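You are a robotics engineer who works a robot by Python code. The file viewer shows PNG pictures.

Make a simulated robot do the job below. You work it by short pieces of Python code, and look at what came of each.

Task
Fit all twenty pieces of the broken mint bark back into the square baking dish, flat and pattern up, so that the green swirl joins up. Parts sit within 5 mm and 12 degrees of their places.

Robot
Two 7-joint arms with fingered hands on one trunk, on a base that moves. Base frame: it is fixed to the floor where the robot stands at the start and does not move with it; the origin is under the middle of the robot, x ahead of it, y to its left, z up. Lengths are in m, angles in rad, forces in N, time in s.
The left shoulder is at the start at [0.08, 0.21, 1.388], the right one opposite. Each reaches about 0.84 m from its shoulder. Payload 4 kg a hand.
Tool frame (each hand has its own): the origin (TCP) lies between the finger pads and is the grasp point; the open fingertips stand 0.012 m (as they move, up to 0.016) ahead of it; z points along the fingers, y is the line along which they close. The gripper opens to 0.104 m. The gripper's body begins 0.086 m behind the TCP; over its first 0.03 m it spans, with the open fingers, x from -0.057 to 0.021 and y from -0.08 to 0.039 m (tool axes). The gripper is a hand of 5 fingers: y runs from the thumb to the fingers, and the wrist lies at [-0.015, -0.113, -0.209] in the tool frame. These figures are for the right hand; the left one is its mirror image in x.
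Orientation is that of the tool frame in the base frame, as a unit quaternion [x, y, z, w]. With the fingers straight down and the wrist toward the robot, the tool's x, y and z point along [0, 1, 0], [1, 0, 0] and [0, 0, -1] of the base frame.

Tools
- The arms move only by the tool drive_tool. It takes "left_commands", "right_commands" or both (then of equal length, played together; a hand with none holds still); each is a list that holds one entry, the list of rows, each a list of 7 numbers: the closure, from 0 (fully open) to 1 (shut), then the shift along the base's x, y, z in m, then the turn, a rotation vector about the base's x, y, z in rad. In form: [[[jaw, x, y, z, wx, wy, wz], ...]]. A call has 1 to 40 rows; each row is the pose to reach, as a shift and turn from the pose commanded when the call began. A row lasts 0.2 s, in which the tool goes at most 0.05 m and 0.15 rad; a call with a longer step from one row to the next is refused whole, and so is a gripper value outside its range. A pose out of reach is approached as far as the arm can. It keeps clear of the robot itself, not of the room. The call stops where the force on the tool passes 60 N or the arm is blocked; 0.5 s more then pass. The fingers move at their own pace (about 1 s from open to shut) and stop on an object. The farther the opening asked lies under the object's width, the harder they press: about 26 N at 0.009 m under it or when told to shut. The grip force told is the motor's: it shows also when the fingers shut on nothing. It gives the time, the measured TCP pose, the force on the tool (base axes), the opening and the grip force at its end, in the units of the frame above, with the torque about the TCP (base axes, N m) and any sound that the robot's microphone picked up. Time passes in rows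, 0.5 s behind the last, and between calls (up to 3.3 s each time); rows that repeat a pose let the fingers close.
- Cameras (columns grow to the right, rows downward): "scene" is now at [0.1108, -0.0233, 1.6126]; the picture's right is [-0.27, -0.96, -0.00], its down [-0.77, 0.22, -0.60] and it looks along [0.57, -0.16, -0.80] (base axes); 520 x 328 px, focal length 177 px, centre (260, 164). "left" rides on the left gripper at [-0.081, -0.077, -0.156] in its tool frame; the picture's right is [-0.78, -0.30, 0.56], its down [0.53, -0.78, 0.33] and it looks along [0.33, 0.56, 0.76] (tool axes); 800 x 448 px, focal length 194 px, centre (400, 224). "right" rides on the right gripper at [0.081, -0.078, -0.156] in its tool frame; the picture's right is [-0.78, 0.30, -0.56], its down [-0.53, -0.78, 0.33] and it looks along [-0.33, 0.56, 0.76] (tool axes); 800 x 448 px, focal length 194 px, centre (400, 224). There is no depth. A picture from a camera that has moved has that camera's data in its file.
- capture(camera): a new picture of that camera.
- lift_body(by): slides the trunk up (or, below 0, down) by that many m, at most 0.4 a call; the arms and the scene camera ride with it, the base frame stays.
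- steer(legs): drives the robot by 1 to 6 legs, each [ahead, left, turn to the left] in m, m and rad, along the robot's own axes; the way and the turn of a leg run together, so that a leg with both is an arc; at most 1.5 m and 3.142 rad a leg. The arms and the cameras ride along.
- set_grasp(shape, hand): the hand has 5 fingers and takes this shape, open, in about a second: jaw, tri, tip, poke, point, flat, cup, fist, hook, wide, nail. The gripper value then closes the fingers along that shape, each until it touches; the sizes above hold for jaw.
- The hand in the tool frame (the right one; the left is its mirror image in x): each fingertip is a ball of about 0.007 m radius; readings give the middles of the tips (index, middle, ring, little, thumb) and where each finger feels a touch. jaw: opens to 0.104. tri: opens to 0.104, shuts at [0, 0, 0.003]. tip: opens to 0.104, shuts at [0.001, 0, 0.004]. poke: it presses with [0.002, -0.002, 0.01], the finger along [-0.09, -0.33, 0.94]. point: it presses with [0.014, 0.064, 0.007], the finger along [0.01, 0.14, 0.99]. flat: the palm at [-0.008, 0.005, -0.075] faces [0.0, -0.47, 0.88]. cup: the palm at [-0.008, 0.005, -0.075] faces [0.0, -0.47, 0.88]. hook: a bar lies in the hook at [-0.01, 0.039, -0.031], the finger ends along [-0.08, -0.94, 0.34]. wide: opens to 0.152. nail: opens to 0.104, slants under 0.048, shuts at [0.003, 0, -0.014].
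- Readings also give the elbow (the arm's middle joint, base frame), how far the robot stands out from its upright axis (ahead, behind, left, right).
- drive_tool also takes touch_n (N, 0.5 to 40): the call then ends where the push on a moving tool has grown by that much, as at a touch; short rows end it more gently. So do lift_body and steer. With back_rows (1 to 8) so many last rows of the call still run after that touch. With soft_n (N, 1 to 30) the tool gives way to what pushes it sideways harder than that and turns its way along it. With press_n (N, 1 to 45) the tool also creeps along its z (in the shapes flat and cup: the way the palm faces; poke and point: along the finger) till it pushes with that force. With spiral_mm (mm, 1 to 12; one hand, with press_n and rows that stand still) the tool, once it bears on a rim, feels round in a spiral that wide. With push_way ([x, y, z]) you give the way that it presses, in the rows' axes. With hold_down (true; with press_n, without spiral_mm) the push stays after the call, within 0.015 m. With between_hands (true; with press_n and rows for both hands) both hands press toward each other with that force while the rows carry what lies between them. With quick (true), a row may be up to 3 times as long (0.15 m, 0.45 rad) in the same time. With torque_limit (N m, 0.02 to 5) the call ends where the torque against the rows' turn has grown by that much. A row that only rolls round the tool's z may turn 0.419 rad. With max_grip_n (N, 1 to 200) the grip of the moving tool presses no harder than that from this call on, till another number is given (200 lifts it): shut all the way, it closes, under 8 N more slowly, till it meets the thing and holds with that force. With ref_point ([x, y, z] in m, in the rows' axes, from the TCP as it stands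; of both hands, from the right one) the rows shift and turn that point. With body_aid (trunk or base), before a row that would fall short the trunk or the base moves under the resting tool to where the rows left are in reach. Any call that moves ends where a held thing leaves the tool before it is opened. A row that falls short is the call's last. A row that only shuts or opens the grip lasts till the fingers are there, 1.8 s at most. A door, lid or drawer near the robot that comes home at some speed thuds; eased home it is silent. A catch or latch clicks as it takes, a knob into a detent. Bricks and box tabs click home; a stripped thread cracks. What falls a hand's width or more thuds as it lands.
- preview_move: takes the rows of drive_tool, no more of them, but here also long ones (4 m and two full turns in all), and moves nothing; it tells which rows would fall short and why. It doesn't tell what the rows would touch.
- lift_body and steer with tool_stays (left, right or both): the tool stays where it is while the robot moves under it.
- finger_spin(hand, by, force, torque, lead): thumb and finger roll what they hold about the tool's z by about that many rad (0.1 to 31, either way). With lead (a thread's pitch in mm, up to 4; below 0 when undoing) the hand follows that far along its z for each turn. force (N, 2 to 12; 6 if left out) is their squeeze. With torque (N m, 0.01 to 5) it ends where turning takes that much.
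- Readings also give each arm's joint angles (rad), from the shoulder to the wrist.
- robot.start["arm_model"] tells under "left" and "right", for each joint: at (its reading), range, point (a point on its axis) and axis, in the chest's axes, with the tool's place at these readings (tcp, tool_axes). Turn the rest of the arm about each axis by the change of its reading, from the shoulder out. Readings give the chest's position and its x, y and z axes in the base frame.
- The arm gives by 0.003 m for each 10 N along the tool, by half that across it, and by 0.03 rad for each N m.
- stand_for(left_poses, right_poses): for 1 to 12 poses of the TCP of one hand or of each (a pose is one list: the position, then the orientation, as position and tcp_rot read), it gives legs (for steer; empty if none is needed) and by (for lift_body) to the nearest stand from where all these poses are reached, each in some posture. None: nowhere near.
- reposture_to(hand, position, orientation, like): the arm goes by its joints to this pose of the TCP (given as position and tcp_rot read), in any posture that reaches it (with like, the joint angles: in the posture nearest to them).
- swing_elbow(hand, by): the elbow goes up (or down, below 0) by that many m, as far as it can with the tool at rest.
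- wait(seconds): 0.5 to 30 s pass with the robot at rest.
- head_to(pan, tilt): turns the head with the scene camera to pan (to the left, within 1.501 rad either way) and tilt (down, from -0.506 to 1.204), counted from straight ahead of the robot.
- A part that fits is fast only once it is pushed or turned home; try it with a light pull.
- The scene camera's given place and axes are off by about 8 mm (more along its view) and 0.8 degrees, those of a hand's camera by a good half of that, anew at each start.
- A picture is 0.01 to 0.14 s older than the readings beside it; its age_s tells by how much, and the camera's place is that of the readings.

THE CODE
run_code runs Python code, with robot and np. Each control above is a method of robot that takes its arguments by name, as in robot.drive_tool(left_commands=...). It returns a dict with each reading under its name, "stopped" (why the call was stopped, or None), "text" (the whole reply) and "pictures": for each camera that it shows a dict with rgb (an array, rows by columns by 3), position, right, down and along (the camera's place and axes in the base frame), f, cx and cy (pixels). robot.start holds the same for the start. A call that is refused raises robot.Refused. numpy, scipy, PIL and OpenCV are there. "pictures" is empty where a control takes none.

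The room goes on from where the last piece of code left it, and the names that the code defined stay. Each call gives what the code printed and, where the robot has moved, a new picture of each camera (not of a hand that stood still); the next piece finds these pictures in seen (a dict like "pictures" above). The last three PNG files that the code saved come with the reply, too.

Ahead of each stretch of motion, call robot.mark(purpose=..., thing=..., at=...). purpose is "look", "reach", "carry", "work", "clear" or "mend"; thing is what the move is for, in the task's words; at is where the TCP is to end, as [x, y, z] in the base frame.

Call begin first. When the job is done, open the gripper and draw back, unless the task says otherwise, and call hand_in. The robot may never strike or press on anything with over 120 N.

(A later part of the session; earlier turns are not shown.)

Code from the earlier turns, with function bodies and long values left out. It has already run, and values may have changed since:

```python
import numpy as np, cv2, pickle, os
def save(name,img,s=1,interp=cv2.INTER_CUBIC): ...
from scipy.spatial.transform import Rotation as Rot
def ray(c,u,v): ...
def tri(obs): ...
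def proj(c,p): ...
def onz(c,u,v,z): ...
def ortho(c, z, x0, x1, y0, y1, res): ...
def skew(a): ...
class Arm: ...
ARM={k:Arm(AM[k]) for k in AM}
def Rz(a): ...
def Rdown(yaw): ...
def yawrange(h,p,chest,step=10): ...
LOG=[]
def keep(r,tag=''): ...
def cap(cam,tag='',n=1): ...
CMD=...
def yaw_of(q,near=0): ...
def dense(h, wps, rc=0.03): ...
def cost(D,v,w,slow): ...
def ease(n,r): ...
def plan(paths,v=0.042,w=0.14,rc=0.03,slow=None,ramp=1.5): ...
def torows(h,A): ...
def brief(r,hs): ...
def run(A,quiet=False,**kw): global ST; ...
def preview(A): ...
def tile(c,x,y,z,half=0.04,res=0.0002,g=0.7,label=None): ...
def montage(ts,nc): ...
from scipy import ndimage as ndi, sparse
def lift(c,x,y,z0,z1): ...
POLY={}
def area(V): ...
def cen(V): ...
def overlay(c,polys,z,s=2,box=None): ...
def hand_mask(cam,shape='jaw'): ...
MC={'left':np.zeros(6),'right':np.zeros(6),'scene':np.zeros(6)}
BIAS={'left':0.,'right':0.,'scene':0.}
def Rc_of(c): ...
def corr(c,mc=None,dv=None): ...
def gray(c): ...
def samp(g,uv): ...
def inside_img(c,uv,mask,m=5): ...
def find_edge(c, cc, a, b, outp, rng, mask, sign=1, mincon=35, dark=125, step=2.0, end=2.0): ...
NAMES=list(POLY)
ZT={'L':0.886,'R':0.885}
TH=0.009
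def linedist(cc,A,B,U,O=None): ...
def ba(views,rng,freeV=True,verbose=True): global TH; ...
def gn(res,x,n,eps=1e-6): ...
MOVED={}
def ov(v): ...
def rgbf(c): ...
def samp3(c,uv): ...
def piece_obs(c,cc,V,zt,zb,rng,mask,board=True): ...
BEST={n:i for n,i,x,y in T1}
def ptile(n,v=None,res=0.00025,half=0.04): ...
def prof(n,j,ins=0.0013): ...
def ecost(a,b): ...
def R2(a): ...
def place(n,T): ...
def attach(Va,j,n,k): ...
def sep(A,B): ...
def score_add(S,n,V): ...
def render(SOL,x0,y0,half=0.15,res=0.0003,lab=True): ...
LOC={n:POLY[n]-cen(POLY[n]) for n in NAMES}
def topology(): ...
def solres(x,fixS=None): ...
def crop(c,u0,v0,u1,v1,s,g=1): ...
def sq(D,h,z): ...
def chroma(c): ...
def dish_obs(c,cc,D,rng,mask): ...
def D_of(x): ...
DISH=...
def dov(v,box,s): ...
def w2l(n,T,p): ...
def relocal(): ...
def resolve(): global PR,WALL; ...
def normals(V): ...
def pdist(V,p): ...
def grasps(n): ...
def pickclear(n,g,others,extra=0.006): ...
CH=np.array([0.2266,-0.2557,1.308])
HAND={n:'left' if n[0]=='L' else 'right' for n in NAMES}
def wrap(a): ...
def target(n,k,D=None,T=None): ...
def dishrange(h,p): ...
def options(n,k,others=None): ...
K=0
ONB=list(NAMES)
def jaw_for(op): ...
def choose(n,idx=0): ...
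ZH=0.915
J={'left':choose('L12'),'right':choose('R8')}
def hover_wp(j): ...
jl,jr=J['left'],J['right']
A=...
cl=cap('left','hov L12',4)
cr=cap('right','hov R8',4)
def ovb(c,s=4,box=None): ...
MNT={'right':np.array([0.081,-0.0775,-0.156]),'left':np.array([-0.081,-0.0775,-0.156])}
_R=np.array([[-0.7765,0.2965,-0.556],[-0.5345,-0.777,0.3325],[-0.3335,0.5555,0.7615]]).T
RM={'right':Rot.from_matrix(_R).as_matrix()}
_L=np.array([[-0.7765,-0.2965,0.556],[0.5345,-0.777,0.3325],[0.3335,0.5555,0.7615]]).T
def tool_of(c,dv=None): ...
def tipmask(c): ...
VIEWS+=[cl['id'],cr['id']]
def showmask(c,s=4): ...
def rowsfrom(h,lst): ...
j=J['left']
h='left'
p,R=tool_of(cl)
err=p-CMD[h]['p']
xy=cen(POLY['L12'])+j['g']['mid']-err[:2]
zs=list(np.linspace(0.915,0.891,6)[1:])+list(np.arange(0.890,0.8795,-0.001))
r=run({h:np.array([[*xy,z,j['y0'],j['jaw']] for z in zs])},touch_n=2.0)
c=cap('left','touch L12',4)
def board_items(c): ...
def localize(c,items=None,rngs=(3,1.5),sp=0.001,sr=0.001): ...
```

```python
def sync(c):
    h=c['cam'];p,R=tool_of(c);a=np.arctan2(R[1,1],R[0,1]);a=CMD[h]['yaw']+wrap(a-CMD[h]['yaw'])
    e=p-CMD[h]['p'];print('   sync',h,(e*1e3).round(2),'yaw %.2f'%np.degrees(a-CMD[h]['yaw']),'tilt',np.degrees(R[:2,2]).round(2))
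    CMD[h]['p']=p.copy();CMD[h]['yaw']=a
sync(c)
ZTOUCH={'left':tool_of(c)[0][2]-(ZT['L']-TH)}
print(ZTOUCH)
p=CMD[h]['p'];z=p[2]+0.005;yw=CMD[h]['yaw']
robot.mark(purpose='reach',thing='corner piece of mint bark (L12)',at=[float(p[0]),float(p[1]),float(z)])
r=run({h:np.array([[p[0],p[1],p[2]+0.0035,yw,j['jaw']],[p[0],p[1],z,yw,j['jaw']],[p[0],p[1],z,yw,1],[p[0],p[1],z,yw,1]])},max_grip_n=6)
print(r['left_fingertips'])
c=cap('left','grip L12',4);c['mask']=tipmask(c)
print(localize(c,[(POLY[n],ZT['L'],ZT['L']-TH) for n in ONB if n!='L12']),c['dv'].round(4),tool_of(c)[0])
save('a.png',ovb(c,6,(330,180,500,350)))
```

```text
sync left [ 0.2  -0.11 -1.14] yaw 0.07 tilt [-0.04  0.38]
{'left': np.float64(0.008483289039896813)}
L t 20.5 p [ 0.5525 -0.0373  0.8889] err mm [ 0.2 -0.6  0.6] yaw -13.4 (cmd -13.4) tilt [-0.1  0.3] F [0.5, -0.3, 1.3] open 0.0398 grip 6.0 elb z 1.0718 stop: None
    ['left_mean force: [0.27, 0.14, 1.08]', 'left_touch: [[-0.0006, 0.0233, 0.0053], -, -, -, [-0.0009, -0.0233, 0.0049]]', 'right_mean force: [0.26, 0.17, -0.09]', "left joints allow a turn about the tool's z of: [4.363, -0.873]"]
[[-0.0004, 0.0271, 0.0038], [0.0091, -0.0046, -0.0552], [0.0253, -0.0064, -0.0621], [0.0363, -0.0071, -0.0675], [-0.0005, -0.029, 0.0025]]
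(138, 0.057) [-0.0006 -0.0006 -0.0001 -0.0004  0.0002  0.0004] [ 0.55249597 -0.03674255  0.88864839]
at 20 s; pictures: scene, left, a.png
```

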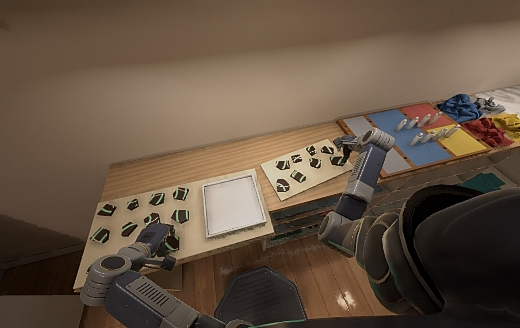

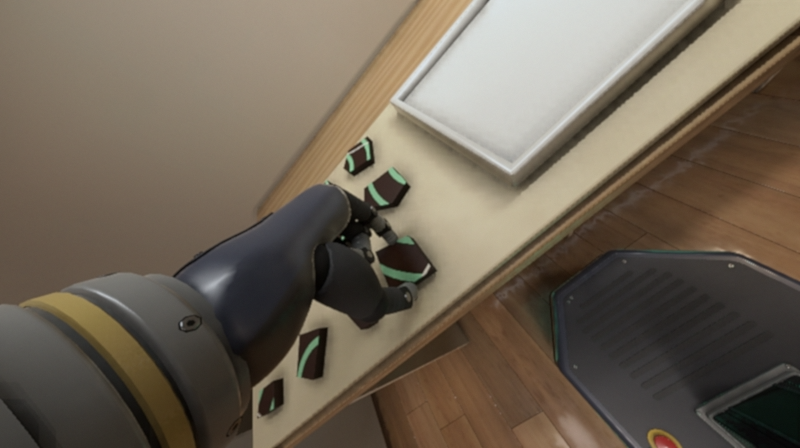

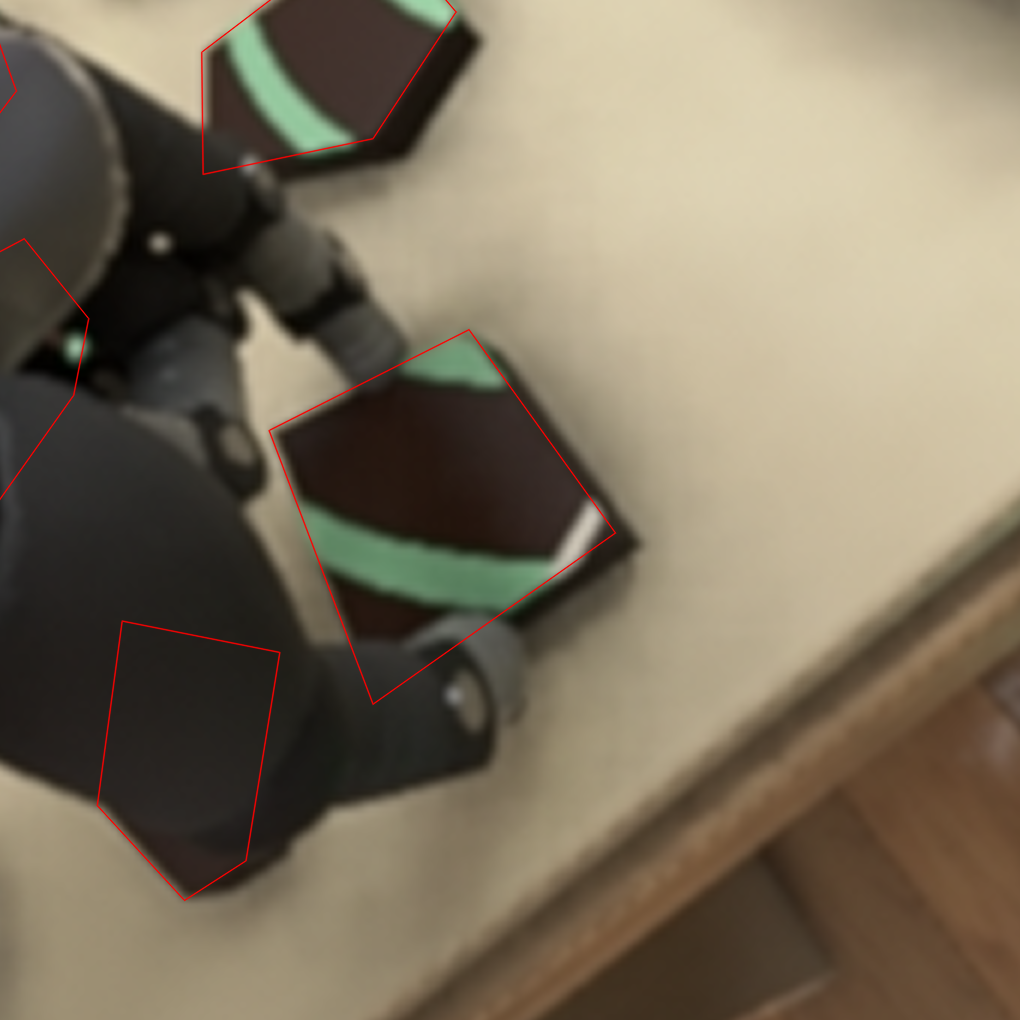

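```python
def search(c,g,u,n,rng,mincon,dark=None):
    t=np.c_[-n[:,1],n[:,0]];o=np.arange(-rng-3,rng+3.01,0.25)
    Pf=np.mean([samp(g,u[:,None]+o[None,:,None]*n[:,None]+k*t[:,None]) for k in(-0.7,0,0.7)],0)
    G=ndi.gaussian_filter1d(Pf,2,axis=1,order=1);G[:,:12]=-1;G[:,-12:]=-1;k=G.argmax(1);i=np.arange(len(u))
    ok=(k>12)&(k<len(o)-13);k=np.clip(k,13,len(o)-14)
    gm,g0,gp=G[i,k-1],G[i,k],G[i,k+1];d=o[k]+0.25*np.clip(0.5*(gm-gp)/np.minimum(gm-2*g0+gp,-1e-9),-1,1)
    lo=Pf[i,k-8];hi=Pf[i,k+8];ok&=hi-lo>mincon
    if dark is not None: ok&=np.maximum(lo,Pf[i,k-11])<np.minimum(dark,0.62*hi)
    return u+d[:,None]*n,ok
def imgnorm(cc,P_,N_):
    T_=np.cross(N_,[0,0,1.]);u=proj(cc,P_);t=proj(cc,P_+T_*1e-3)-u;t/=np.linalg.norm(t,axis=1)[:,None]
    n=np.c_[t[:,1],-t[:,0]];return u,n*np.sign(((proj(cc,P_+N_*1e-3)-u)*n).sum(1))[:,None]
def inpoly(V,p):
    N,_=normals(V);return ((p[:,None]-V[None])*N[None]).sum(2).max(1)
STR={}
def make_stripes(n,v=None):
    c=LOG[BEST[n] if v is None else v];cc=corr(c);c0=cen(POLY[n]);res=0.0003;half=0.042;z=ZT[n[0]]
    im=ortho(cc,z,c0[0]-half,c0[0]+half,c0[1]-half,c0[1]+half,res).astype(np.float32)@np.array([0.3,0.5,0.2],np.float32)
    im=cv2.GaussianBlur(im,(0,0),1.5);N=im.shape[0];ii,jj=np.mgrid[:N,:N];pl=np.c_[half-(ii.ravel()+.5)*res,half-(jj.ravel()+.5)*res]
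    ins=(inpoly(LOC[n],pl)<-0.0015).reshape(N,N);lo,hi=np.percentile(im[ins],[40,98]);th=(lo+hi)/2
    cs,_=cv2.findContours((im>th).astype(np.uint8),cv2.RETR_LIST,cv2.CHAIN_APPROX_NONE);q=np.vstack([k[::5,0] for k in cs])
    gi=ndi.gaussian_filter(im,3,order=(1,0));gj=ndi.gaussian_filter(im,3,order=(0,1))
    p=np.c_[half-(q[:,1]+.5)*res,half-(q[:,0]+.5)*res];nn=-np.c_[gi[q[:,1],q[:,0]],gj[q[:,1],q[:,0]]];nn/=np.linalg.norm(nn,axis=1)[:,None]+1e-9
    k=inpoly(LOC[n],p)<-0.0025;p,nn=p[k],nn[k]
    u,ni=imgnorm(cc,np.c_[p+c0,np.full(len(p),z)],np.c_[nn,np.zeros(len(p))]);U,ok=search(c,gray(c),u,ni,1.5,30)
    if 'mask' in c: ok&=inside_img(c,U,c['mask'])
    U=U-BIAS[c['cam']]*ni
    p=np.array([onz(cc,*x,z)[:2] for x in U[ok]])-c0
    STR[n]=(p,nn[ok])
BEST['L12']=cl['id']
for n in NAMES:make_stripes(n)
print({n:len(STR[n][0]) for n in NAMES})
# 3D poses: local z=0 is the top face
POSE={n:(np.eye(3),np.r_[cen(POLY[n]),ZT[n[0]]]) for n in NAMES}
def prisms(skip=None):
    out=[(LOC[n],*POSE[n],TH) for n in NAMES if n!=skip]
    a,b=DISH['a'],DISH['b']
    for k in range(4): out.append((np.array([[a,-b],[b,-b],[b,b],[a,b]]),Rz(DISH['yaw']+k*np.pi/2),np.r_[DISH['c'],DISH['zr']],0.02))
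    return out
def occluded(cc,P_,prs,grow=0.0007):
    occ=np.zeros(len(P_),bool);C=cc['position']
    for V,R,t,th in prs:
        if np.linalg.norm(P_[:,:2]-t[:2],axis=1).min()>0.2:continue
        p=(P_-t)@R;d=(C-t)@R-p;N,_=normals(V)
        Nn=np.r_[np.c_[N,np.zeros(len(N))],[[0,0,1],[0,0,-1]]];off=np.r_[(N*V).sum(1)+grow,-0.0003,th]
        num=off-p@Nn.T;den=d@Nn.T;den[np.abs(den)<1e-12]=1e-12;tt=num/den
        t0=np.where(den<0,tt,-np.inf).max(1);t1=np.where(den>0,tt,np.inf).min(1)
        occ|=(np.maximum(t0,0.0)<np.minimum(t1,1))
    return occ
def pobs(c,cc,n,rng,sil=True,stripes=True):
    R,t=POSE[n];V=LOC[n];N,L=normals(V);cl_=(cc['position']-t)@R;Ps=[];Ns=[];kind=[]
    if (t-cc['position'])@cc['along']<0.04:return None
    uc=proj(cc,t)
    if not(-60<uc[0]<860 and -60<uc[1]<510):return None
    if sil:
        for j in range(len(V)):
            if L[j]<0.007:continue
            near=N[j]@(cl_[:2]-V[j])>0;s=np.arange(0.0025,L[j]-0.002,0.0015)/L[j]
            p=V[j]+s[:,None]*(V[(j+1)%len(V)]-V[j]);Ps.append(np.c_[p,np.full(len(s),-TH if near else 0)]);Ns.append(np.tile(np.r_[N[j],0],(len(s),1)));kind+=[0]*len(s)
    if stripes:
        p,nn=STR[n];Ps.append(np.c_[p,np.zeros(len(p))]);Ns.append(np.c_[nn,np.zeros(len(p))]);kind+=[1]*len(p)
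    Pl=np.vstack(Ps);Nl=np.vstack(Ns);kind=np.array(kind);Pw=Pl@R.T+t;Nw=Nl@R.T
    u,ni=imgnorm(cc,Pw,Nw);ok=inside_img(c,u,c['mask'])&inside_img(c,u+3*ni,c['mask'])&((Pw-cc['position'])@cc['along']>0.03)
    if not ok.any():return None
    others=prisms(n)
    ok&=~occluded(cc,Pw+[0,0,0.0005],others)
    # the background of a silhouette must not be another piece
    d=np.array([ray(cc,*x) for x in u+3.5*ni]);bg=cc['position']+d*((DISH['zf']-0.004-cc['position'][2])/np.minimum(d[:,2],-0.05))[:,None]
    ok&=(kind==1)|~occluded(cc,bg,others[:-4],0.0)
    U,k=search(c,gray(c),u,ni,rng,30);_,k2=search(c,gray(c),u,ni,rng,35,135)
    c1=samp3(c,U+1.2*ni);c2=samp3(c,U+3*ni);ci=samp3(c,U-2*ni)
    k2&=(c1[:,0]-c1[:,1]>-7)&(c2[:,0]-c2[:,1]>-7)&(ci[:,1]-ci[:,0]<6)
    ok&=np.where(kind==1,k,k2)
    if ok.sum()<4:return None
    return Pl[ok],ni[ok],U[ok],kind[ok]
def dobs(c,cc,rng):
    R=Rz(DISH['yaw']);t=np.r_[DISH['c'],0];cl_=(cc['position']-t)@R;out=[];pcs=prisms()[:-4]
    for k in range(4):
        nn=Rz(k*np.pi/2)[:,0];tt=Rz(k*np.pi/2)[:,1];d=DISH['a']-cl_@nn
        for kind in(2,3):
            if d<(0.07 if kind==2 else 0.02):continue
            s=np.arange(-0.084,0.0841,0.003) if kind==2 else np.arange(-0.099,0.0991,0.003)
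            Pl=s[:,None]*tt+nn*(DISH['a'] if kind==2 else DISH['b'])+[0,0,DISH['zf'] if kind==2 else DISH['zr']];Pw=Pl@R.T+t;Nw=np.tile(-R@nn,(len(s),1))
            fr=(Pw-cc['position'])@cc['along']>0.04
            if not fr.any():continue
            Pl,Pw,Nw=Pl[fr],Pw[fr],Nw[fr]
            u,ni=imgnorm(cc,Pw,Nw);ok=inside_img(c,u+4*ni,c['mask'])&inside_img(c,u-4*ni,c['mask'])&~occluded(cc,Pw+[0,0,0.001],pcs,0.006 if kind==2 else 0.0)
            if kind==3: ok&=~occluded(cc,Pw+[0,0,0.004],pcs,0.005)
            U,k2=search(c,gray(c) if kind==2 else chroma(c)['g'],u,ni,rng,10 if kind==2 else 15);ok&=k2
            if ok.sum()>2:out.append((Pl[ok],ni[ok],U[ok],np.full(ok.sum(),kind)))
    return tuple(np.concatenate(x) for x in zip(*out)) if out else None
def rob(d): return np.sign(d)*np.sqrt(np.log1p(d*d))
DB={('left',2):0.,('left',3):0.,('right',2):0.,('right',3):0.}
def track(c,free,fixed,rngs=(3,1.5),dish=None,sp=0.001,sr=0.001,quiet=False):
    # free: {name: 6 prior sigmas (x y z rx ry rz)}, dish: None or 3 prior sigmas
    if 'mask' not in c:c['mask']=tipmask(c)
    P0={n:POSE[n] for n in free};D0=(DISH['c'].copy(),DISH['yaw']);fr=list(free);b=BIAS[c['cam']]
    x=np.zeros(6+6*len(fr)+3);x[:6]=c.get('dv',np.zeros(6))
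    sig=np.r_[[sp]*3,[sr]*3,np.concatenate([free[n] for n in fr]) if fr else [],dish if dish is not None else [1e-5]*3]
    def pose(x,n):
        if n not in free:return POSE[n]
        y=x[6+6*fr.index(n):12+6*fr.index(n)];return Rot.from_rotvec(y[3:]).as_matrix()@P0[n][0],P0[n][1]+y[:3]
    for rng in rngs:
        cc=corr(c);OB={n:pobs(c,cc,n,rng) for n in fr+[m for m in fixed if m not in free]};OB={n:o for n,o in OB.items() if o is not None}
        DO=dobs(c,cc,rng) if dish is not None else None
        def parts(x):
            cc=corr(c,dv=x[:6]);out={}
            for n,(Pl,ni,U,kd) in OB.items():
                R,t=pose(x,n);out[n]=((U-proj(cc,Pl@R.T+t))*ni).sum(1)-b
            if DO is not None:
                Pl,ni,U,kd=DO;out['dish']=((U-proj(cc,Pl@Rz(D0[1]+x[-1]).T+np.r_[D0[0]+x[-3:-1],0]))*ni).sum(1)-np.where(kd==2,DB[(c['cam'],2)],DB[(c['cam'],3)])
            return out
        def res(x):
            return np.concatenate([rob(d/0.3)*(0.5 if n=='dish' else 1) for n,d in parts(x).items()]+[x/sig])
        x=gn(res,x,10,1e-7);c['dv']=x[:6].copy()
        for n in fr:POSE[n]=pose(x,n)
        if dish is not None:DISH['c']=D0[0]+x[-3:-1];DISH['yaw']=D0[1]+x[-1]
    pr=parts(x);c['ob']=(OB,DO);c['poses']=dict(POSE);c['dish']=dict(DISH);sd=np.sqrt(np.diag(np.linalg.inv(gn.H)))
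    if not quiet:
        print('  view',c['id'],'dv',(x[:3]*1e3).round(1),np.degrees(x[3:6]).round(2),{n:(len(d),round(float(np.median(np.abs(d))),2)) for n,d in pr.items()})
        for i,n in enumerate(fr):
            y=x[6+6*i:12+6*i]
            if n in pr and (np.abs(y[:3]).max()>0.0002 or np.abs(y[3:]).max()>0.005 or len(fr)<3):print('    ',n,'moved mm',(y[:3]*1e3).round(2),'deg',np.degrees(y[3:]).round(2))
        if dish is not None and np.abs(x[-3:]).max()>5e-5:print('     dish moved',(x[-3:-1]*1e3).round(2),np.degrees(x[-1]).round(2))
    return pr
def wverts(n,z=0,pose=None):
    R,t=POSE[n] if pose is None else pose;return np.c_[LOC[n],np.full(len(LOC[n]),z)]@R.T+t
def show(c,s=6,box=None,names=None,g=0.75,pts=True):
    cc=corr(c);cc['rgb']=((c['rgb']/255.)**g*255).astype(np.uint8)
    im=overlay(cc,[wverts(n) for n in (NAMES if names is None else names)]+[sq(DISH,DISH['a'],DISH['zr']),sq(DISH,DISH['b'],DISH['zr'])],0,s)
    if pts and 'ob' in c:
        for o in list(c['ob'][0].values())+([c['ob'][1]] if c['ob'][1] is not None else []):
            for u in o[2]:cv2.circle(im,(int(u[0]*s),int(u[1]*s)),1,(0,0,255),-1)
    if box is None: box=(300,180,470,350) if c['cam']=='right' else (330,180,500,350)
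    return im[box[1]*s:box[3]*s,box[0]*s:box[2]*s]
FLAT=[0.003,0.003,1e-5,1e-4,1e-4,0.05]
track(c,{'L12':FLAT},ONB)
save('a.png',show(c))
cg=c
```

```text
{'L1': 51, 'L2': 41, 'L3': 99, 'L4': 111, 'L5': 80, 'L6': 48, 'L7': 89, 'L8': 76, 'L9': 9, 'L10': 49, 'L11': 45, 'L12': 53, 'R1': 96, 'R2': 103, 'R3': 109, 'R4': 75, 'R5': 65, 'R6': 69, 'R7': 56, 'R8': 60}
  view 17 dv [-0.7 -0.7  0. ] [-0.04  0.02  0.02] {'L12': (72, 0.05), 'L4': (183, 0.13), 'L8': (113, 0.06), 'L9': (62, 0.15), 'L10': (116, 0.12), 'L11': (16, 0.06)}
     L12 moved mm [-0.36  0.09 -0.  ] deg [ 0.   -0.   -0.11]
at 20 s; pictures: a.png
```

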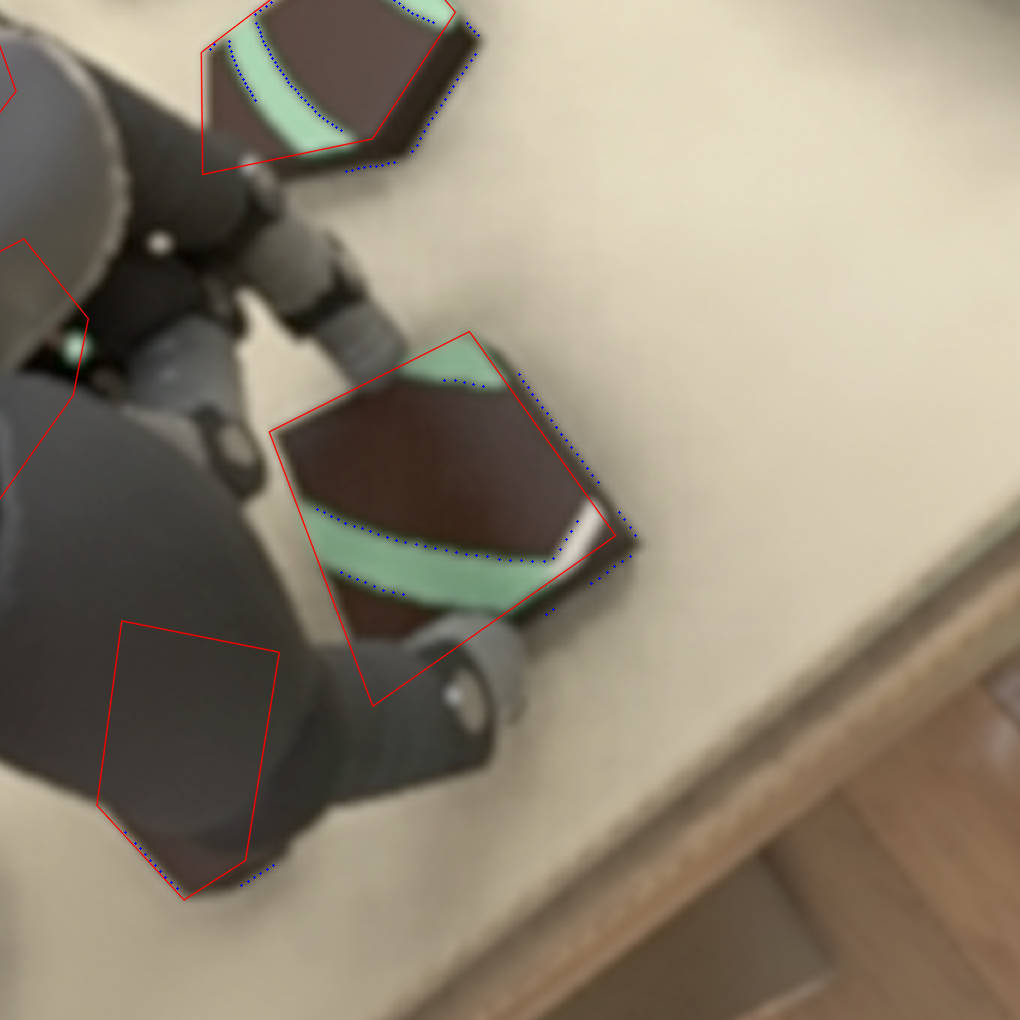

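```python
def tipmask(c):
    h=c['cam'];p,R=tool_of(c);tips=np.array(c[h+'_tips']);uv=proj(corr(c),p+tips@R.T)
    if h=='left':uv[:,0]=800-uv[:,0]
    m=np.zeros((448,800),np.uint8);an=np.linspace(0,2*np.pi,16)
    circ=lambda q,r:q+r*np.c_[np.cos(an),np.sin(an)]
    def hull(*a): cv2.fillConvexPoly(m,cv2.convexHull(np.vstack(a).round().astype(np.int32)),1)
    q=uv[4]+[2.5,0]
    hull(circ(q,11),[q+[0,17],(405,q[1]+21),(432,322),(420,q[1]-7)])
    if h=='right':hull([(416,283),(423,264),(440,248),(470,235),(485,295),(440,322),(420,322)])
    else:hull([(418,286),(426,270),(436,256),(453,244),(470,235),(485,295),(440,333),(420,325)])
    hull(circ(uv[0]+[1,1],7.5),circ((uv[0]+[440,205])/2+[-1,0],9),[(432,197),(460,181),(465,220)])
    hull([(432,226),(425,245),(424,260),(432,265),(470,240),(460,200)] if h=='left' else [(427,222),(420,250),(430,262),(470,240),(460,200)])
    cv2.fillPoly(m,[np.array([(448,200),(462,178),(490,180),(525,203),(575,228),(615,256),(680,258),(800,290),(800,448),(575,448),(535,375),(500,335),(478,298),(460,240)])],1)
    if h=='left':m=m[:,::-1].copy()
    return m
_search=search
def search(c,g,u,n,rng,mincon,dark=None):
    U,ok=_search(c,g,u,n,rng,mincon,dark);t=np.c_[-n[:,1],n[:,0]]
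    gn_=sum(samp(g,U+n+k*t)-samp(g,U-n+k*t) for k in(-1,0,1));gt=sum(samp(g,U+t+k*n)-samp(g,U-t+k*n) for k in(-1,0,1))
    return U,ok&(np.abs(gt)<0.4*gn_)
c['mask']=tipmask(c);track(c,{'L12':FLAT},ONB)
HOLD={}
def grab(c,n):
    p,R=tool_of(c);Rp,t=POSE[n];HOLD[c['cam']]=(n,R.T@Rp,R.T@(t-p));print('   in hand',(HOLD[c['cam']][2]*1e3).round(1))
def held_pose(c):
    n,Rh,th=HOLD[c['cam']];p,R=tool_of(c);return R@Rh,p+R@th
def pyaw(R): return np.arctan2(R[1,0]-R[0,1],R[0,0]+R[1,1])
def tool_for(h,T,yaw_hint):
    # tool xy and yaw that bring the held piece to planar pose T
    n,Rh,th=HOLD[h];y=yaw_hint+wrap(T[2]-pyaw(Rdown(yaw_hint)@Rh));return T[:2]-(Rdown(y)@th)[:2],y
sync(c);grab(c,'L12');MOVED['L12']=19;ONB.remove('L12')
n='L12';T=target(n,K);T[:2]+=R2(DISH['yaw'])@[0.002,-0.002]
xy,y1=tool_for(h,T,j['y1']);p=CMD[h]['p'];y0=CMD[h]['yaw']
A=plan({h:[[p[0],p[1],0.935,y0,1],[*xy,0.935,y1,1],[*xy,0.914,y1,1]]},rc=0.025,slow=(0.89,0.01))
print(len(A[h]),xy,np.degrees(y1),preview(A)['text'][:40])
robot.mark(purpose='carry',thing='corner piece of mint bark (L12)',at=[*map(float,xy),0.914])
r=run(A);print(r['left_fingertips'])
c=cap(h,'over L12',4);POSE[n]=held_pose(c)
HELD=[0.001,0.001,0.0005,0.03,0.03,0.03]
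track(c,{n:HELD},ONB,dish=[0.001,0.001,0.003])
save('a.png',show(c));save('b.png',show(c,2,(0,0,800,448)))
```

```text
view 17 dv [-0.7 -0.7  0. ] [-0.04  0.03  0.02] {'L12': (93, 0.05), 'L4': (167, 0.12), 'L8': (131, 0.07), 'L9': (60, 0.15), 'L10': (118, 0.12)}
     L12 moved mm [-0.01 -0.03 -0.  ] deg [ 0.    0.   -0.02]
   sync left [ 0.08 -0.15  0.45] yaw -0.01 tilt [-0.08  0.39]
   in hand [ 0.5 -0.7  2.6]
8 [ 0.56757067 -0.18599393] -6.972200910746021 left hand would fall short: row 7, 8 (ro
L t 22.7 p [ 0.5644 -0.1624  0.9323] err mm [-3.2 23.6 18.3] yaw -7.9 (cmd -7.0) tilt [-0.1 -0.1] F [0.4, 0.3, 0.3] open 0.0338 grip 6.5 elb z 1.1962 stop: None
    ['left_touch: [[-0.0006, 0.0175, 0.0055], -, -, -, [0.0062, -0.0282, 0.0102]]', "left hand out of reach, approached as far as the arm can: row 7 (row 7: the arm would meet the robot's body; short by 0.024 m and 0.017 rad)", "left joints allow a turn about the tool's z of: [1.222, 0.0]"]
[[-0.0009, 0.0231, 0.0038], [0.0086, -0.003, -0.0587], [0.0247, -0.0037, -0.0647], [0.0369, -0.0058, -0.072], [0.0, -0.026, 0.0028]]
  view 18 dv [-0.1 -2.5 -1.4] [ 0.03 -0.02  0.08] {'L12': (49, 0.12), 'L9': (29, 0.11), 'L10': (119, 0.08), 'L11': (115, 0.08), 'R1': (128, 0.13), 'R3': (29, 0.1), 'dish': (214, 0.18)}
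     L12 moved mm [-4.18 -1.68 -0.59] deg [-1.81 -2.42 -0.86]
     dish moved [-0.83 -0.13] -0.05
at 23 s; pictures: scene, left, a.png, b.png
```

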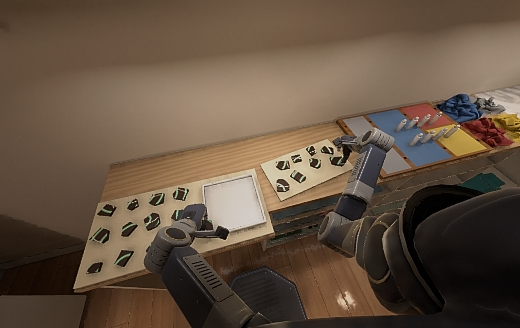

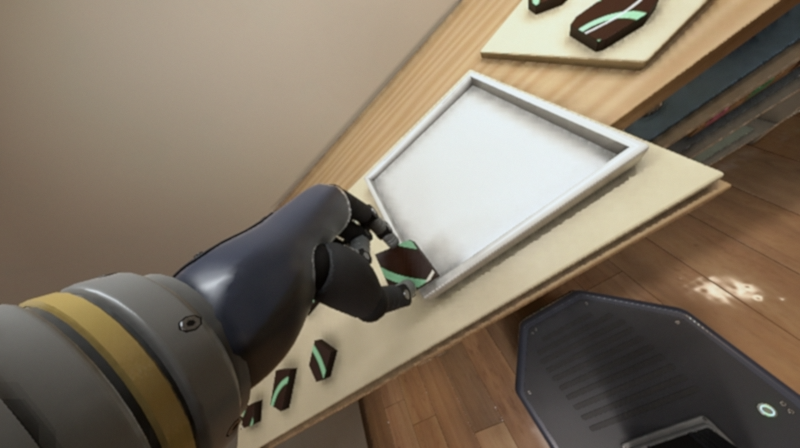

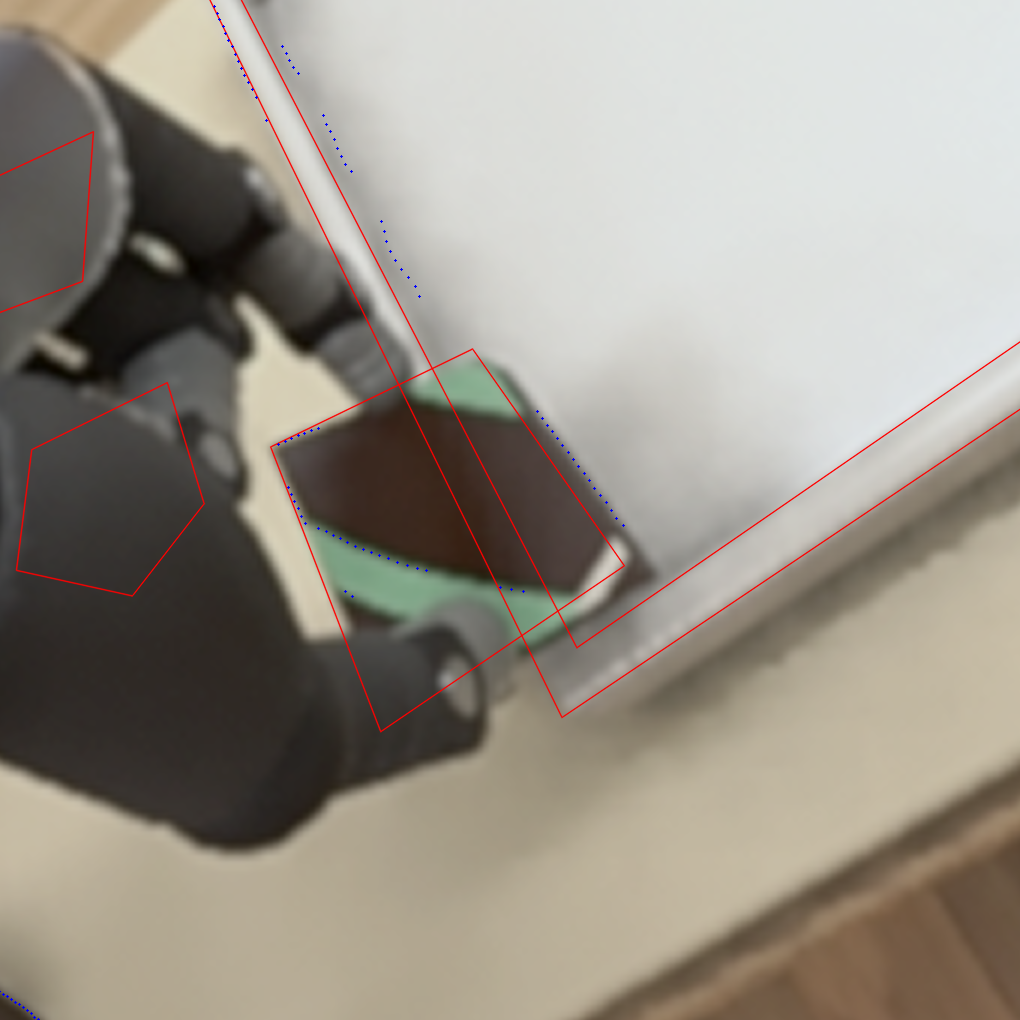

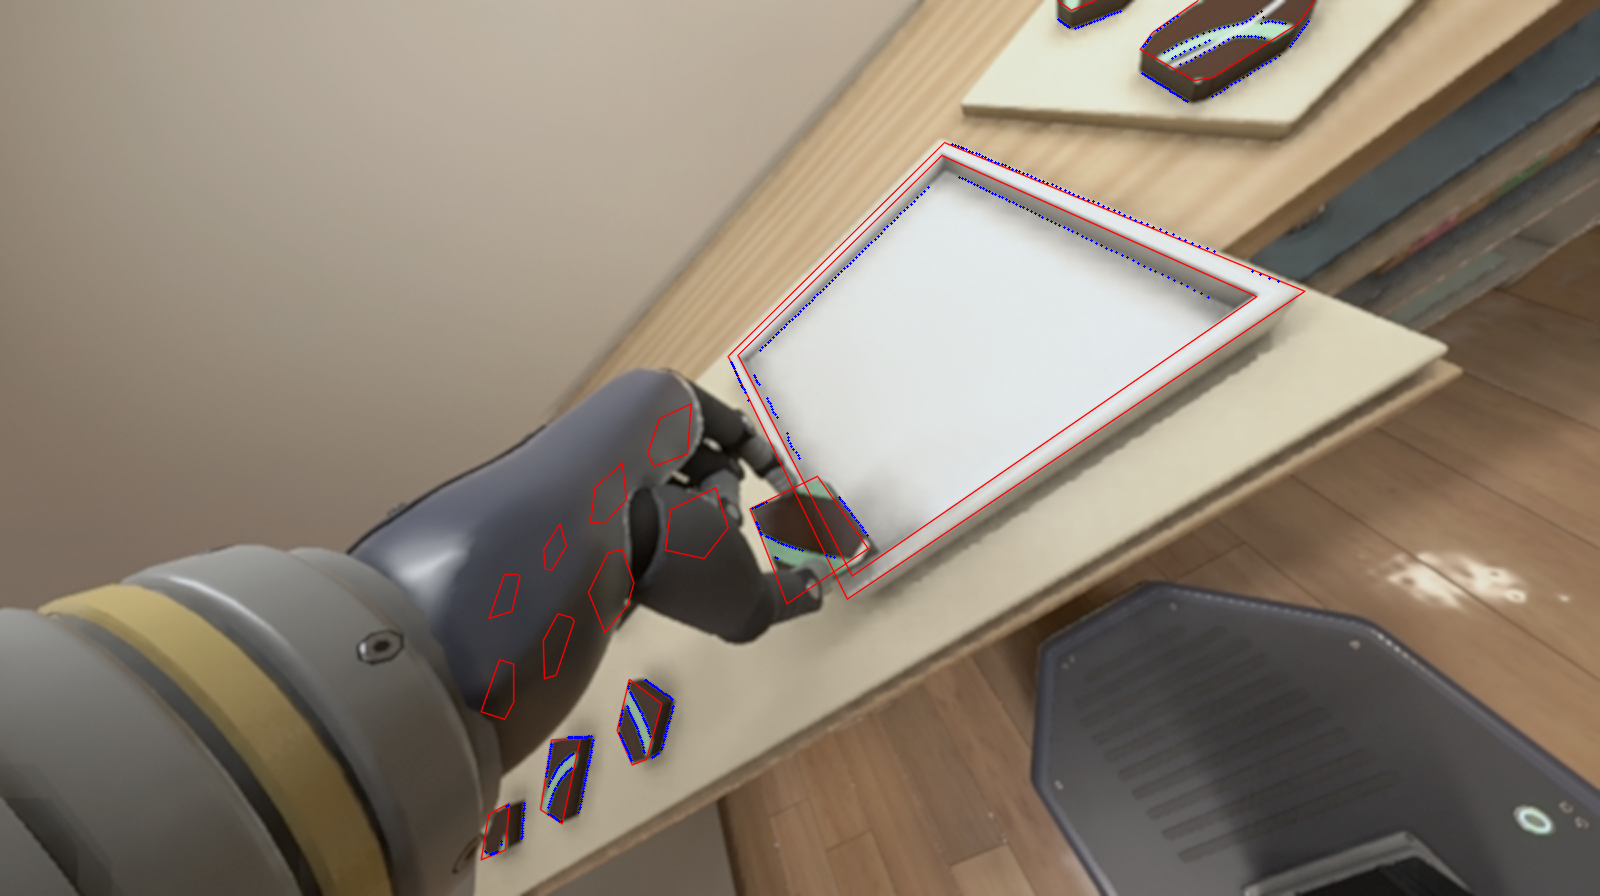

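```python
print(r['text'])
print(CMD[h])
for tgt in ([xy[0],xy[1],0.914,y1,1],[xy[0]+0.02,xy[1],0.9,y1,1],[xy[0]+0.04,xy[1],0.9,y1,1]):
    d=np.array(tgt[:3])-np.array(r['left_position'])
    print(robot.preview_move(left_commands=[[[1,*map(float,d),0,0,0.0]]])['text'])
HELD2=[0.004,0.004,0.003,0.15,0.15,0.05]
track(c,{n:HELD2},ONB,rngs=(5,3,2,1.5),dish=[0.001,0.001,0.003])
print(np.degrees(Rot.from_matrix(POSE[n][0]).as_rotvec()),POSE[n][1],tool_of(c)[0])
save('a.png',show(c))
# elbow circle at the wanted pose
def manifold(h,p,yaw,ch,N=150,seed=0):
    rng=np.random.default_rng(seed);A_=ARM[h];out=[]
    for i in range(N):
        q,ok=A_.ik(np.array(p)-ch,Rdown(yaw),rng.uniform(A_.rg[:,0],A_.rg[:,1])*0.7,n=80,mg=0.03)
        if ok:out.append((q,A_.fk(q)[2][3]+ch))
    return sorted(out,key=lambda o:o[1][1])
M=manifold('left',[xy[0],xy[1],0.9],y1,CH)
for q,e in M[::max(1,len(M)//25)]:print(q.round(2),e.round(3))
```

```text
t: 22.7
left_position: [0.5644, -0.1624, 0.9323]
left_tcp_rot: [0.754, 0.657, -0.001, 0.0]
left_contact_force: [0.4, 0.3, 0.3]
left_moment: [-0.01, -0.02, 0.03]
left_opening: 0.0338
left_grasp_force: 6.5
left_shape: tip
left_fingertips: [[-0.0009, 0.0231, 0.0038], [0.0086, -0.003, -0.0587], [0.0247, -0.0037, -0.0647], [0.0369, -0.0058, -0.072], [0.0, -0.026, 0.0028]]
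left_touch: [[-0.0006, 0.0175, 0.0055], -, -, -, [0.0062, -0.0282, 0.0102]]
left_joint angles: [1.319, -1.143, -0.894, 2.187, -0.271, -0.916, -0.991]
left_elbow: [0.2174, -0.3116, 1.1962]
left hand out of reach, approached as far as the arm can: row 7 (row 7: the arm would meet the robot's body; short by 0.024 m and 0.017 rad)
right_position: [0.7102, -0.7596, 0.9173]
right_tcp_rot: [0.823, 0.568, 0.001, 0.0]
right_contact_force: [-0.1, 0.8, 0.5]
right_moment: [-0.01, 0.02, -0.03]
right_opening: 0.0574
right_grasp_force: 0.0
right_shape: tip
right_fingertips: [[-0.0002, 0.0349, 0.004], [-0.0083, -0.0033, -0.0472], [-0.0244, -0.0074, -0.0553], [-0.0363, -0.0081, -0.0617], [0.0012, -0.0373, 0.003]]
right_joint angles: [0.6, 0.45, 0.204, 1.393, 0.187, -1.244, -0.454]
right_elbow: [0.3996, -0.5262, 1.0312]
left joints allow a turn about the tool's z of: [1.222, 0.0]
trunk travel left (down, up): [-0.683, 0.157]
robot x, y, heading: [0.2245, -0.2573, 0.004]
stands out: [0.54, 0.27, 0.29, 0.572]
chest position: [0.2255, -0.2567, 1.3096]
chest axes: [[1.0, 0.0033, -0.0015], [-0.0033, 1.0, 0.001], [0.0015, -0.001, 1.0]]
head pan, tilt: [-0.276, 0.929]
{'p': array([ 0.56757067, -0.18599393,  0.914     ]), 'yaw': np.float64(-0.12168786200306536), 'jaw': np.float64(1.0)}
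left hand would fall short: row 1 (row 1: the arm would meet the robot's body; short by 0.028 m and 0.0 rad; another posture of the arm reaches the last pose; with body_aid the robot looks for a place from which the rows are in reach)
left fingertips at the last pose, as now bent (base frame): [[0.59, -0.191, 0.911], [0.565, -0.178, 0.974], [0.567, -0.162, 0.98], [0.566, -0.15, 0.986], [0.541, -0.184, 0.912]]
every row is in reach
left fingertips at the last pose, as now bent (base frame): [[0.61, -0.191, 0.897], [0.585, -0.178, 0.96], [0.587, -0.162, 0.966], [0.586, -0.15, 0.972], [0.561, -0.184, 0.898]]
every row is in reach
left fingertips at the last pose, as now bent (base frame): [[0.63, -0.191, 0.897], [0.605, -0.178, 0.96], [0.607, -0.162, 0.966], [0.606, -0.15, 0.972], [0.581, -0.184, 0.898]]
  view 18 dv [-0.1 -2.5 -1.5] [ 0.03 -0.03  0.08] {'L12': (66, 0.05), 'L9': (28, 0.11), 'L10': (119, 0.08), 'L11': (115, 0.08), 'R1': (128, 0.13), 'R3': (29, 0.1), 'dish': (215, 0.18)}
     L12 moved mm [ 0.25  0.53 -3.92] deg [ 5.15 -5.06 -0.29]
     dish moved [-0.04 -0.01] -0.02
[ 2.6785025  -7.6396405   4.02554886] [ 0.56098017 -0.16191203  0.92531942] [ 0.56543087 -0.16361473  0.93100402]
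[-1.47  1.5   2.5   2.06  0.   -0.68 -1.71] [ 0.322 -0.344  1.302]
[-1.45  1.51  2.52  2.06  0.01 -0.68 -1.74] [ 0.327 -0.344  1.306]
[-1.8   1.2   2.31  2.06 -0.25 -0.74 -1.04] [ 0.226 -0.319  1.213]
[-1.82  1.18  2.3   2.06 -0.26 -0.74 -0.99] [ 0.219 -0.315  1.206]
[-1.84  1.16  2.29  2.06 -0.27 -0.75 -0.96] [ 0.215 -0.311  1.201]
[-1.84  1.16  2.29  2.06 -0.27 -0.75 -0.96] [ 0.215 -0.311  1.201]
[ 1.26 -1.12 -0.87  2.06 -0.3  -0.77 -0.88] [ 0.206 -0.303  1.189]
[ 1.19 -1.04 -0.89  2.06 -0.33 -0.8  -0.74] [ 0.191 -0.285  1.167]
[ 0.98 -0.82 -0.93  2.06 -0.4  -0.9  -0.4 ] [ 0.164 -0.224  1.112]
[ 0.91 -0.76 -0.94  2.06  2.74  0.93  2.84] [ 0.16  -0.204  1.098]
[ 0.81 -0.67 -0.93  2.06 -0.41 -0.97 -0.18] [ 0.158 -0.176  1.08 ]
[ 0.76 -0.63 -0.92  2.06 -0.41 -0.99 -0.13] [ 0.158 -0.162  1.072]
[ 0.53 -0.48 -0.83  2.06 -0.4  -1.07  0.07] [ 0.166 -0.109  1.048]
[ 0.39 -0.42 -0.76  2.06  2.75  1.1  -2.97] [ 0.174 -0.083  1.04 ]
[ 0.31 -0.39 -0.71  2.06 -0.38 -1.12  0.21] [ 0.178 -0.072  1.036]
[ 0.16 -0.35 -0.61  2.06 -0.37 -1.14  0.28] [ 0.186 -0.052  1.031]
[ 0.05 -0.32 -0.54  2.06  2.78  1.16 -2.81] [ 0.192 -0.04   1.029]
[-0.08 -0.3  -0.43  2.06 -0.36 -1.18  0.38] [ 0.198 -0.027  1.027]
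[-0.17 -0.29 -0.37  2.06 -0.35 -1.19  0.4 ] [ 0.203 -0.02   1.026]
[-0.3  -0.28 -0.27  2.06 -0.34 -1.2   0.44] [ 0.209 -0.01   1.025]
[-0.47 -0.27 -0.13  2.06 -0.33 -1.21  0.49] [0.217 0.003 1.024]
[ 0.15  1.53 -2.54  2.06 -2.8   1.2  -0.73] [0.599 0.012 1.313]
[-0.67 -0.27  0.02  2.06 -0.32 -1.23  0.54] [0.226 0.016 1.024]
[-0.79 -0.27  0.12  2.06  2.83  1.24 -2.57] [0.232 0.024 1.024]
[-0.8  -0.27  0.13  2.06  2.83  1.24 -2.56] [0.233 0.025 1.024]
[ 0.23  1.47 -2.48  2.06 -2.83  1.23 -0.83] [0.593 0.036 1.295]
[-1.09 -0.29  0.36  2.06 -0.28 -1.27  0.66] [0.25  0.044 1.026]
[-1.21 -0.31  0.45  2.06 -0.27 -1.28  0.7 ] [0.258 0.053 1.027]
[ 1.61  0.38 -2.46  2.06 -0.23 -1.31  0.83] [0.287 0.079 1.035]
[ 1.    0.72 -2.21  2.06 -0.06 -1.37  1.29] [0.403 0.138 1.091]
[ 0.9   0.81 -2.21  2.06 -0.01 -1.38  1.41] [0.432 0.142 1.11 ]
at 23 s; pictures: scene, a.png
```

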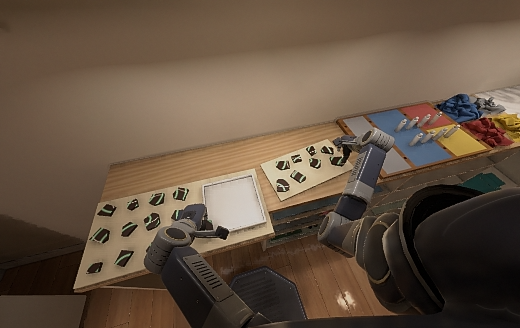

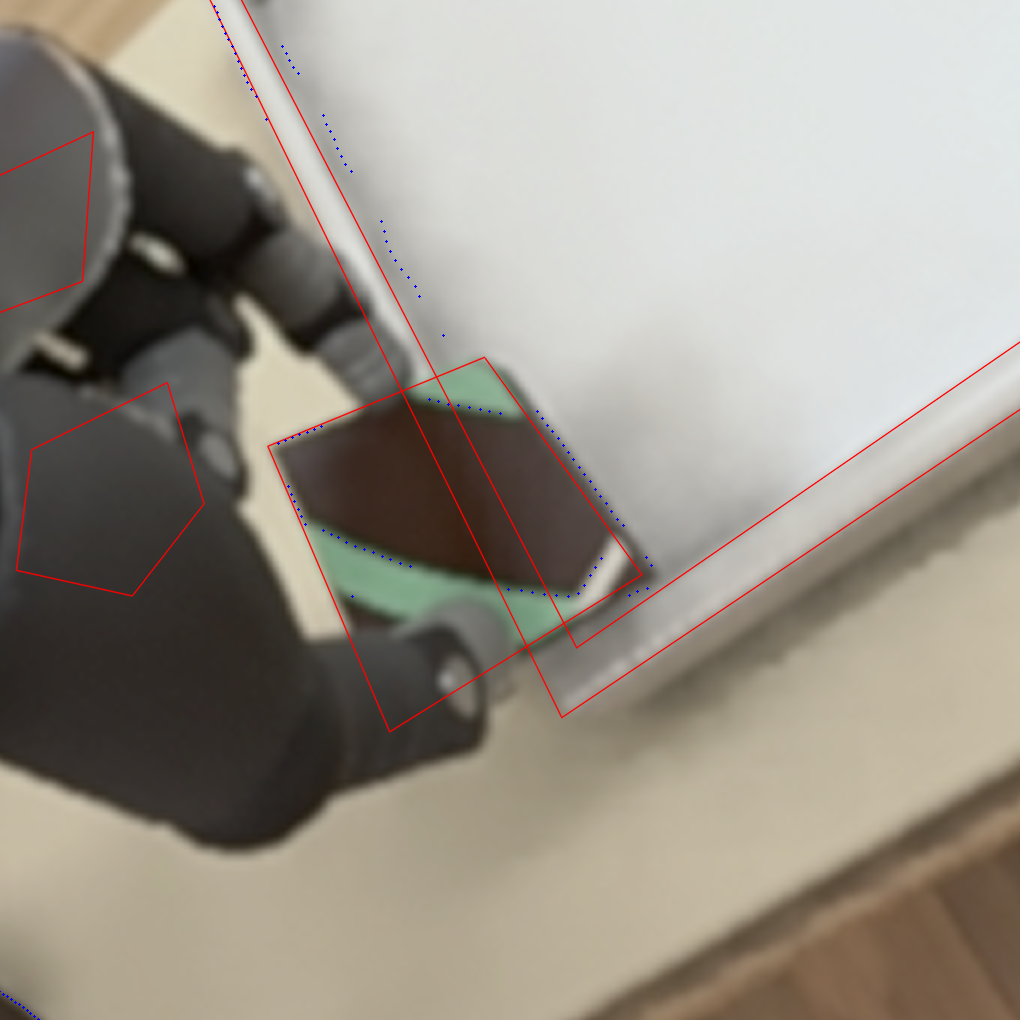

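```python
def follow(h,q,poses,ch,W=None):
    A_=ARM[h];qs=[]
    for p,y in poses:
        q,ok=A_.ik(np.array(p)-ch,Rdown(y),q,n=30,mg=0.02);qs.append((q,ok))
    return qs
def seg(a,b,n=20): return [(np.array(a[:3])+(np.array(b[:3])-a[:3])*t,a[3]+(b[3]-a[3])*t) for t in np.linspace(0,1,n)[1:]]
for h_,q,pts,real in[('left',[-0.105,1.166,-0.983,1.478,0.401,-1.822,1.082],[[0.739,-0.329,1.12,0],[0.72,-0.15,1.05,0],[0.73,0.06,0.96,0]],[1.264,0.618,-1.241,1.73,0.532,-1.25,0.129]),
 ('left',[1.264,0.618,-1.241,1.73,0.532,-1.25,0.129],[[0.728,0.06,0.96,0],[0.658,0.251,0.96,0]],[1.611,0.766,-1.119,1.478,0.97,-1.222,-0.454]),
 ('left',[1.611,0.766,-1.119,1.478,0.97,-1.222,-0.454],[[0.658,0.251,0.96,0],[0.557,-0.017,0.945,-0.235],[0.552,-0.037,0.885,-0.235]],[1.335,-0.609,-0.581,2.11,0.264,-1.288,-1.166]),
 ('left',[1.335,-0.609,-0.581,2.11,0.264,-1.288,-1.166],[[0.552,-0.037,0.885,-0.235],[0.552,-0.037,0.935,-0.235],[0.5644,-0.1624,0.9323,-0.138]],[1.319,-1.143,-0.894,2.187,-0.271,-0.916,-0.991]),
 ('right',[0.644,0.215,0.272,2.244,0.489,-1.983,-0.616],[[0.559,-0.62,1.045,0],[0.768,-0.618,0.95,-0.1]],[0.368,0.447,0.082,1.515,0.182,-1.354,-0.337]),
 ('right',[0.368,0.447,0.082,1.515,0.182,-1.354,-0.337],[[0.768,-0.618,0.95,-0.1],[0.788,-0.799,0.949,-0.3]],[0.62,0.775,0.176,1.007,0.171,-1.194,-0.496])]:
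    ps=sum([seg(a,b) for a,b in zip(pts,pts[1:])],[])
    print(h_,follow(h_,np.array(q),ps,CH)[-1][0].round(2),real)
```

```text
left [ 1.25  0.63 -1.24  1.71  0.54 -1.24  0.13] [1.264, 0.618, -1.241, 1.73, 0.532, -1.25, 0.129]
left [ 1.61  0.76 -1.12  1.48  0.96 -1.22 -0.46] [1.611, 0.766, -1.119, 1.478, 0.97, -1.222, -0.454]
left [ 1.53 -0.7  -0.66  2.11  0.21 -1.32 -1.3 ] [1.335, -0.609, -0.581, 2.11, 0.264, -1.288, -1.166]
left [ 1.2  -1.01 -0.93  2.18 -0.32 -0.96 -0.78] [1.319, -1.143, -0.894, 2.187, -0.271, -0.916, -0.991]
right [ 0.37  0.45  0.08  1.5   0.18 -1.34 -0.33] [0.368, 0.447, 0.082, 1.515, 0.182, -1.354, -0.337]
right [ 0.62  0.78  0.17  0.98  0.17 -1.18 -0.5 ] [0.62, 0.775, 0.176, 1.007, 0.171, -1.194, -0.496]
at 23 s; pictures: none, as the robot has not moved
```

```python
def safe(A):
    t=preview(A)['text']
    if not t.startswith('every row is in reach'): raise RuntimeError(t[:400])
print(CMD[h]);sync(c)
# after a row that falls short the commanded pose is unknown: read it off a preview
pv=robot.preview_move(left_commands=[[[1,0.03,0,0,0,0,0]]]);print(pv['text'])
```

```text
{'p': array([ 0.56757067, -0.18599393,  0.914     ]), 'yaw': np.float64(-0.12168786200306536), 'jaw': np.float64(1.0)}
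   sync left [-2.14 22.38 17.  ] yaw -0.84 tilt [-0.01  0.07]
every row is in reach
left fingertips at the last pose, as now bent (base frame): [[0.617, -0.167, 0.93], [0.592, -0.155, 0.993], [0.594, -0.139, 0.999], [0.593, -0.127, 1.005], [0.568, -0.16, 0.931]]
at 23 s; pictures: scene
```

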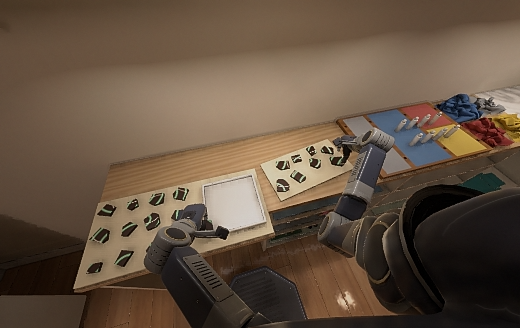

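```python
grab(c,'L12')
y=CMD[h]['yaw']
A=plan({h:[[0.598,-0.198,0.929,y,1],[0.598,-0.198,0.909,y,1]]},v=0.02,rc=0.012)
A[h]=np.vstack([A[h],[[0.598,-0.198,z,y,1] for z in np.arange(0.9075,0.894,-0.0015)]])
safe(A)
robot.mark(purpose='mend',thing='corner piece L12, slipped in the pinch: set it down in the dish',at=[0.598,-0.198,0.899])
r=run(A,touch_n=1.5);print(r['left_fingertips'],r['left_elbow'])
c=cap(h,'down L12',4);POSE[n]=held_pose(c)
track(c,{n:HELD2},ONB,rngs=(5,3,2,1.5),dish=[0.001,0.001,0.003])
print(np.degrees(Rot.from_matrix(POSE[n][0]).as_rotvec()),POSE[n][1],tool_of(c)[0])
save('a.png',show(c))
```

```text
in hand [ 1.1 -4.6  5.7]
L t 27.3 p [ 0.5978 -0.1982  0.9032] err mm [0. 0. 0.] yaw -7.9 (cmd -7.9) tilt [-0.2  0. ] F [-0.3, -0.2, 0.1] open 0.0342 grip 5.8 elb z 1.1608 stop: stopped in row 13 (left hand): the force on the tool changed by as much as was asked; the commanded pose now lies on the row's line, as far along as the tool got
    ['left_touch: [[0.0001, 0.0184, 0.0054], -, -, -, [0.0048, -0.0276, 0.0111]]', "left joints allow a turn about the tool's z of: [1.222, -0.175]", "stopped in row 13 (left hand): the force on the tool changed by as much as was asked; the commanded pose now lies on the row's line, as far along as the tool got"]
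[[-0.0009, 0.0231, 0.0038], [0.0086, -0.003, -0.0587], [0.0247, -0.0037, -0.0647], [0.0369, -0.0058, -0.072], [0.0, -0.026, 0.0028]] [0.217, -0.2984, 1.1608]
  view 19 dv [ 0.1 -0.9 -1.4] [-0.04 -0.03  0.12] {'L12': (64, 0.06), 'L8': (7, 0.14), 'L10': (71, 0.1), 'L11': (115, 0.07), 'R1': (132, 0.14), 'R3': (26, 0.11), 'dish': (179, 0.09)}
     L12 moved mm [ 0.14 -0.85 -0.71] deg [-0.93  1.58 -0.11]
     dish moved [0.19 0.12] -0.02
[ 1.77697467 -5.97738624  3.77477045] [ 0.59368527 -0.19662676  0.89616191] [ 0.5980635  -0.19834465  0.9011352 ]
at 27 s; pictures: scene, left, a.png
```

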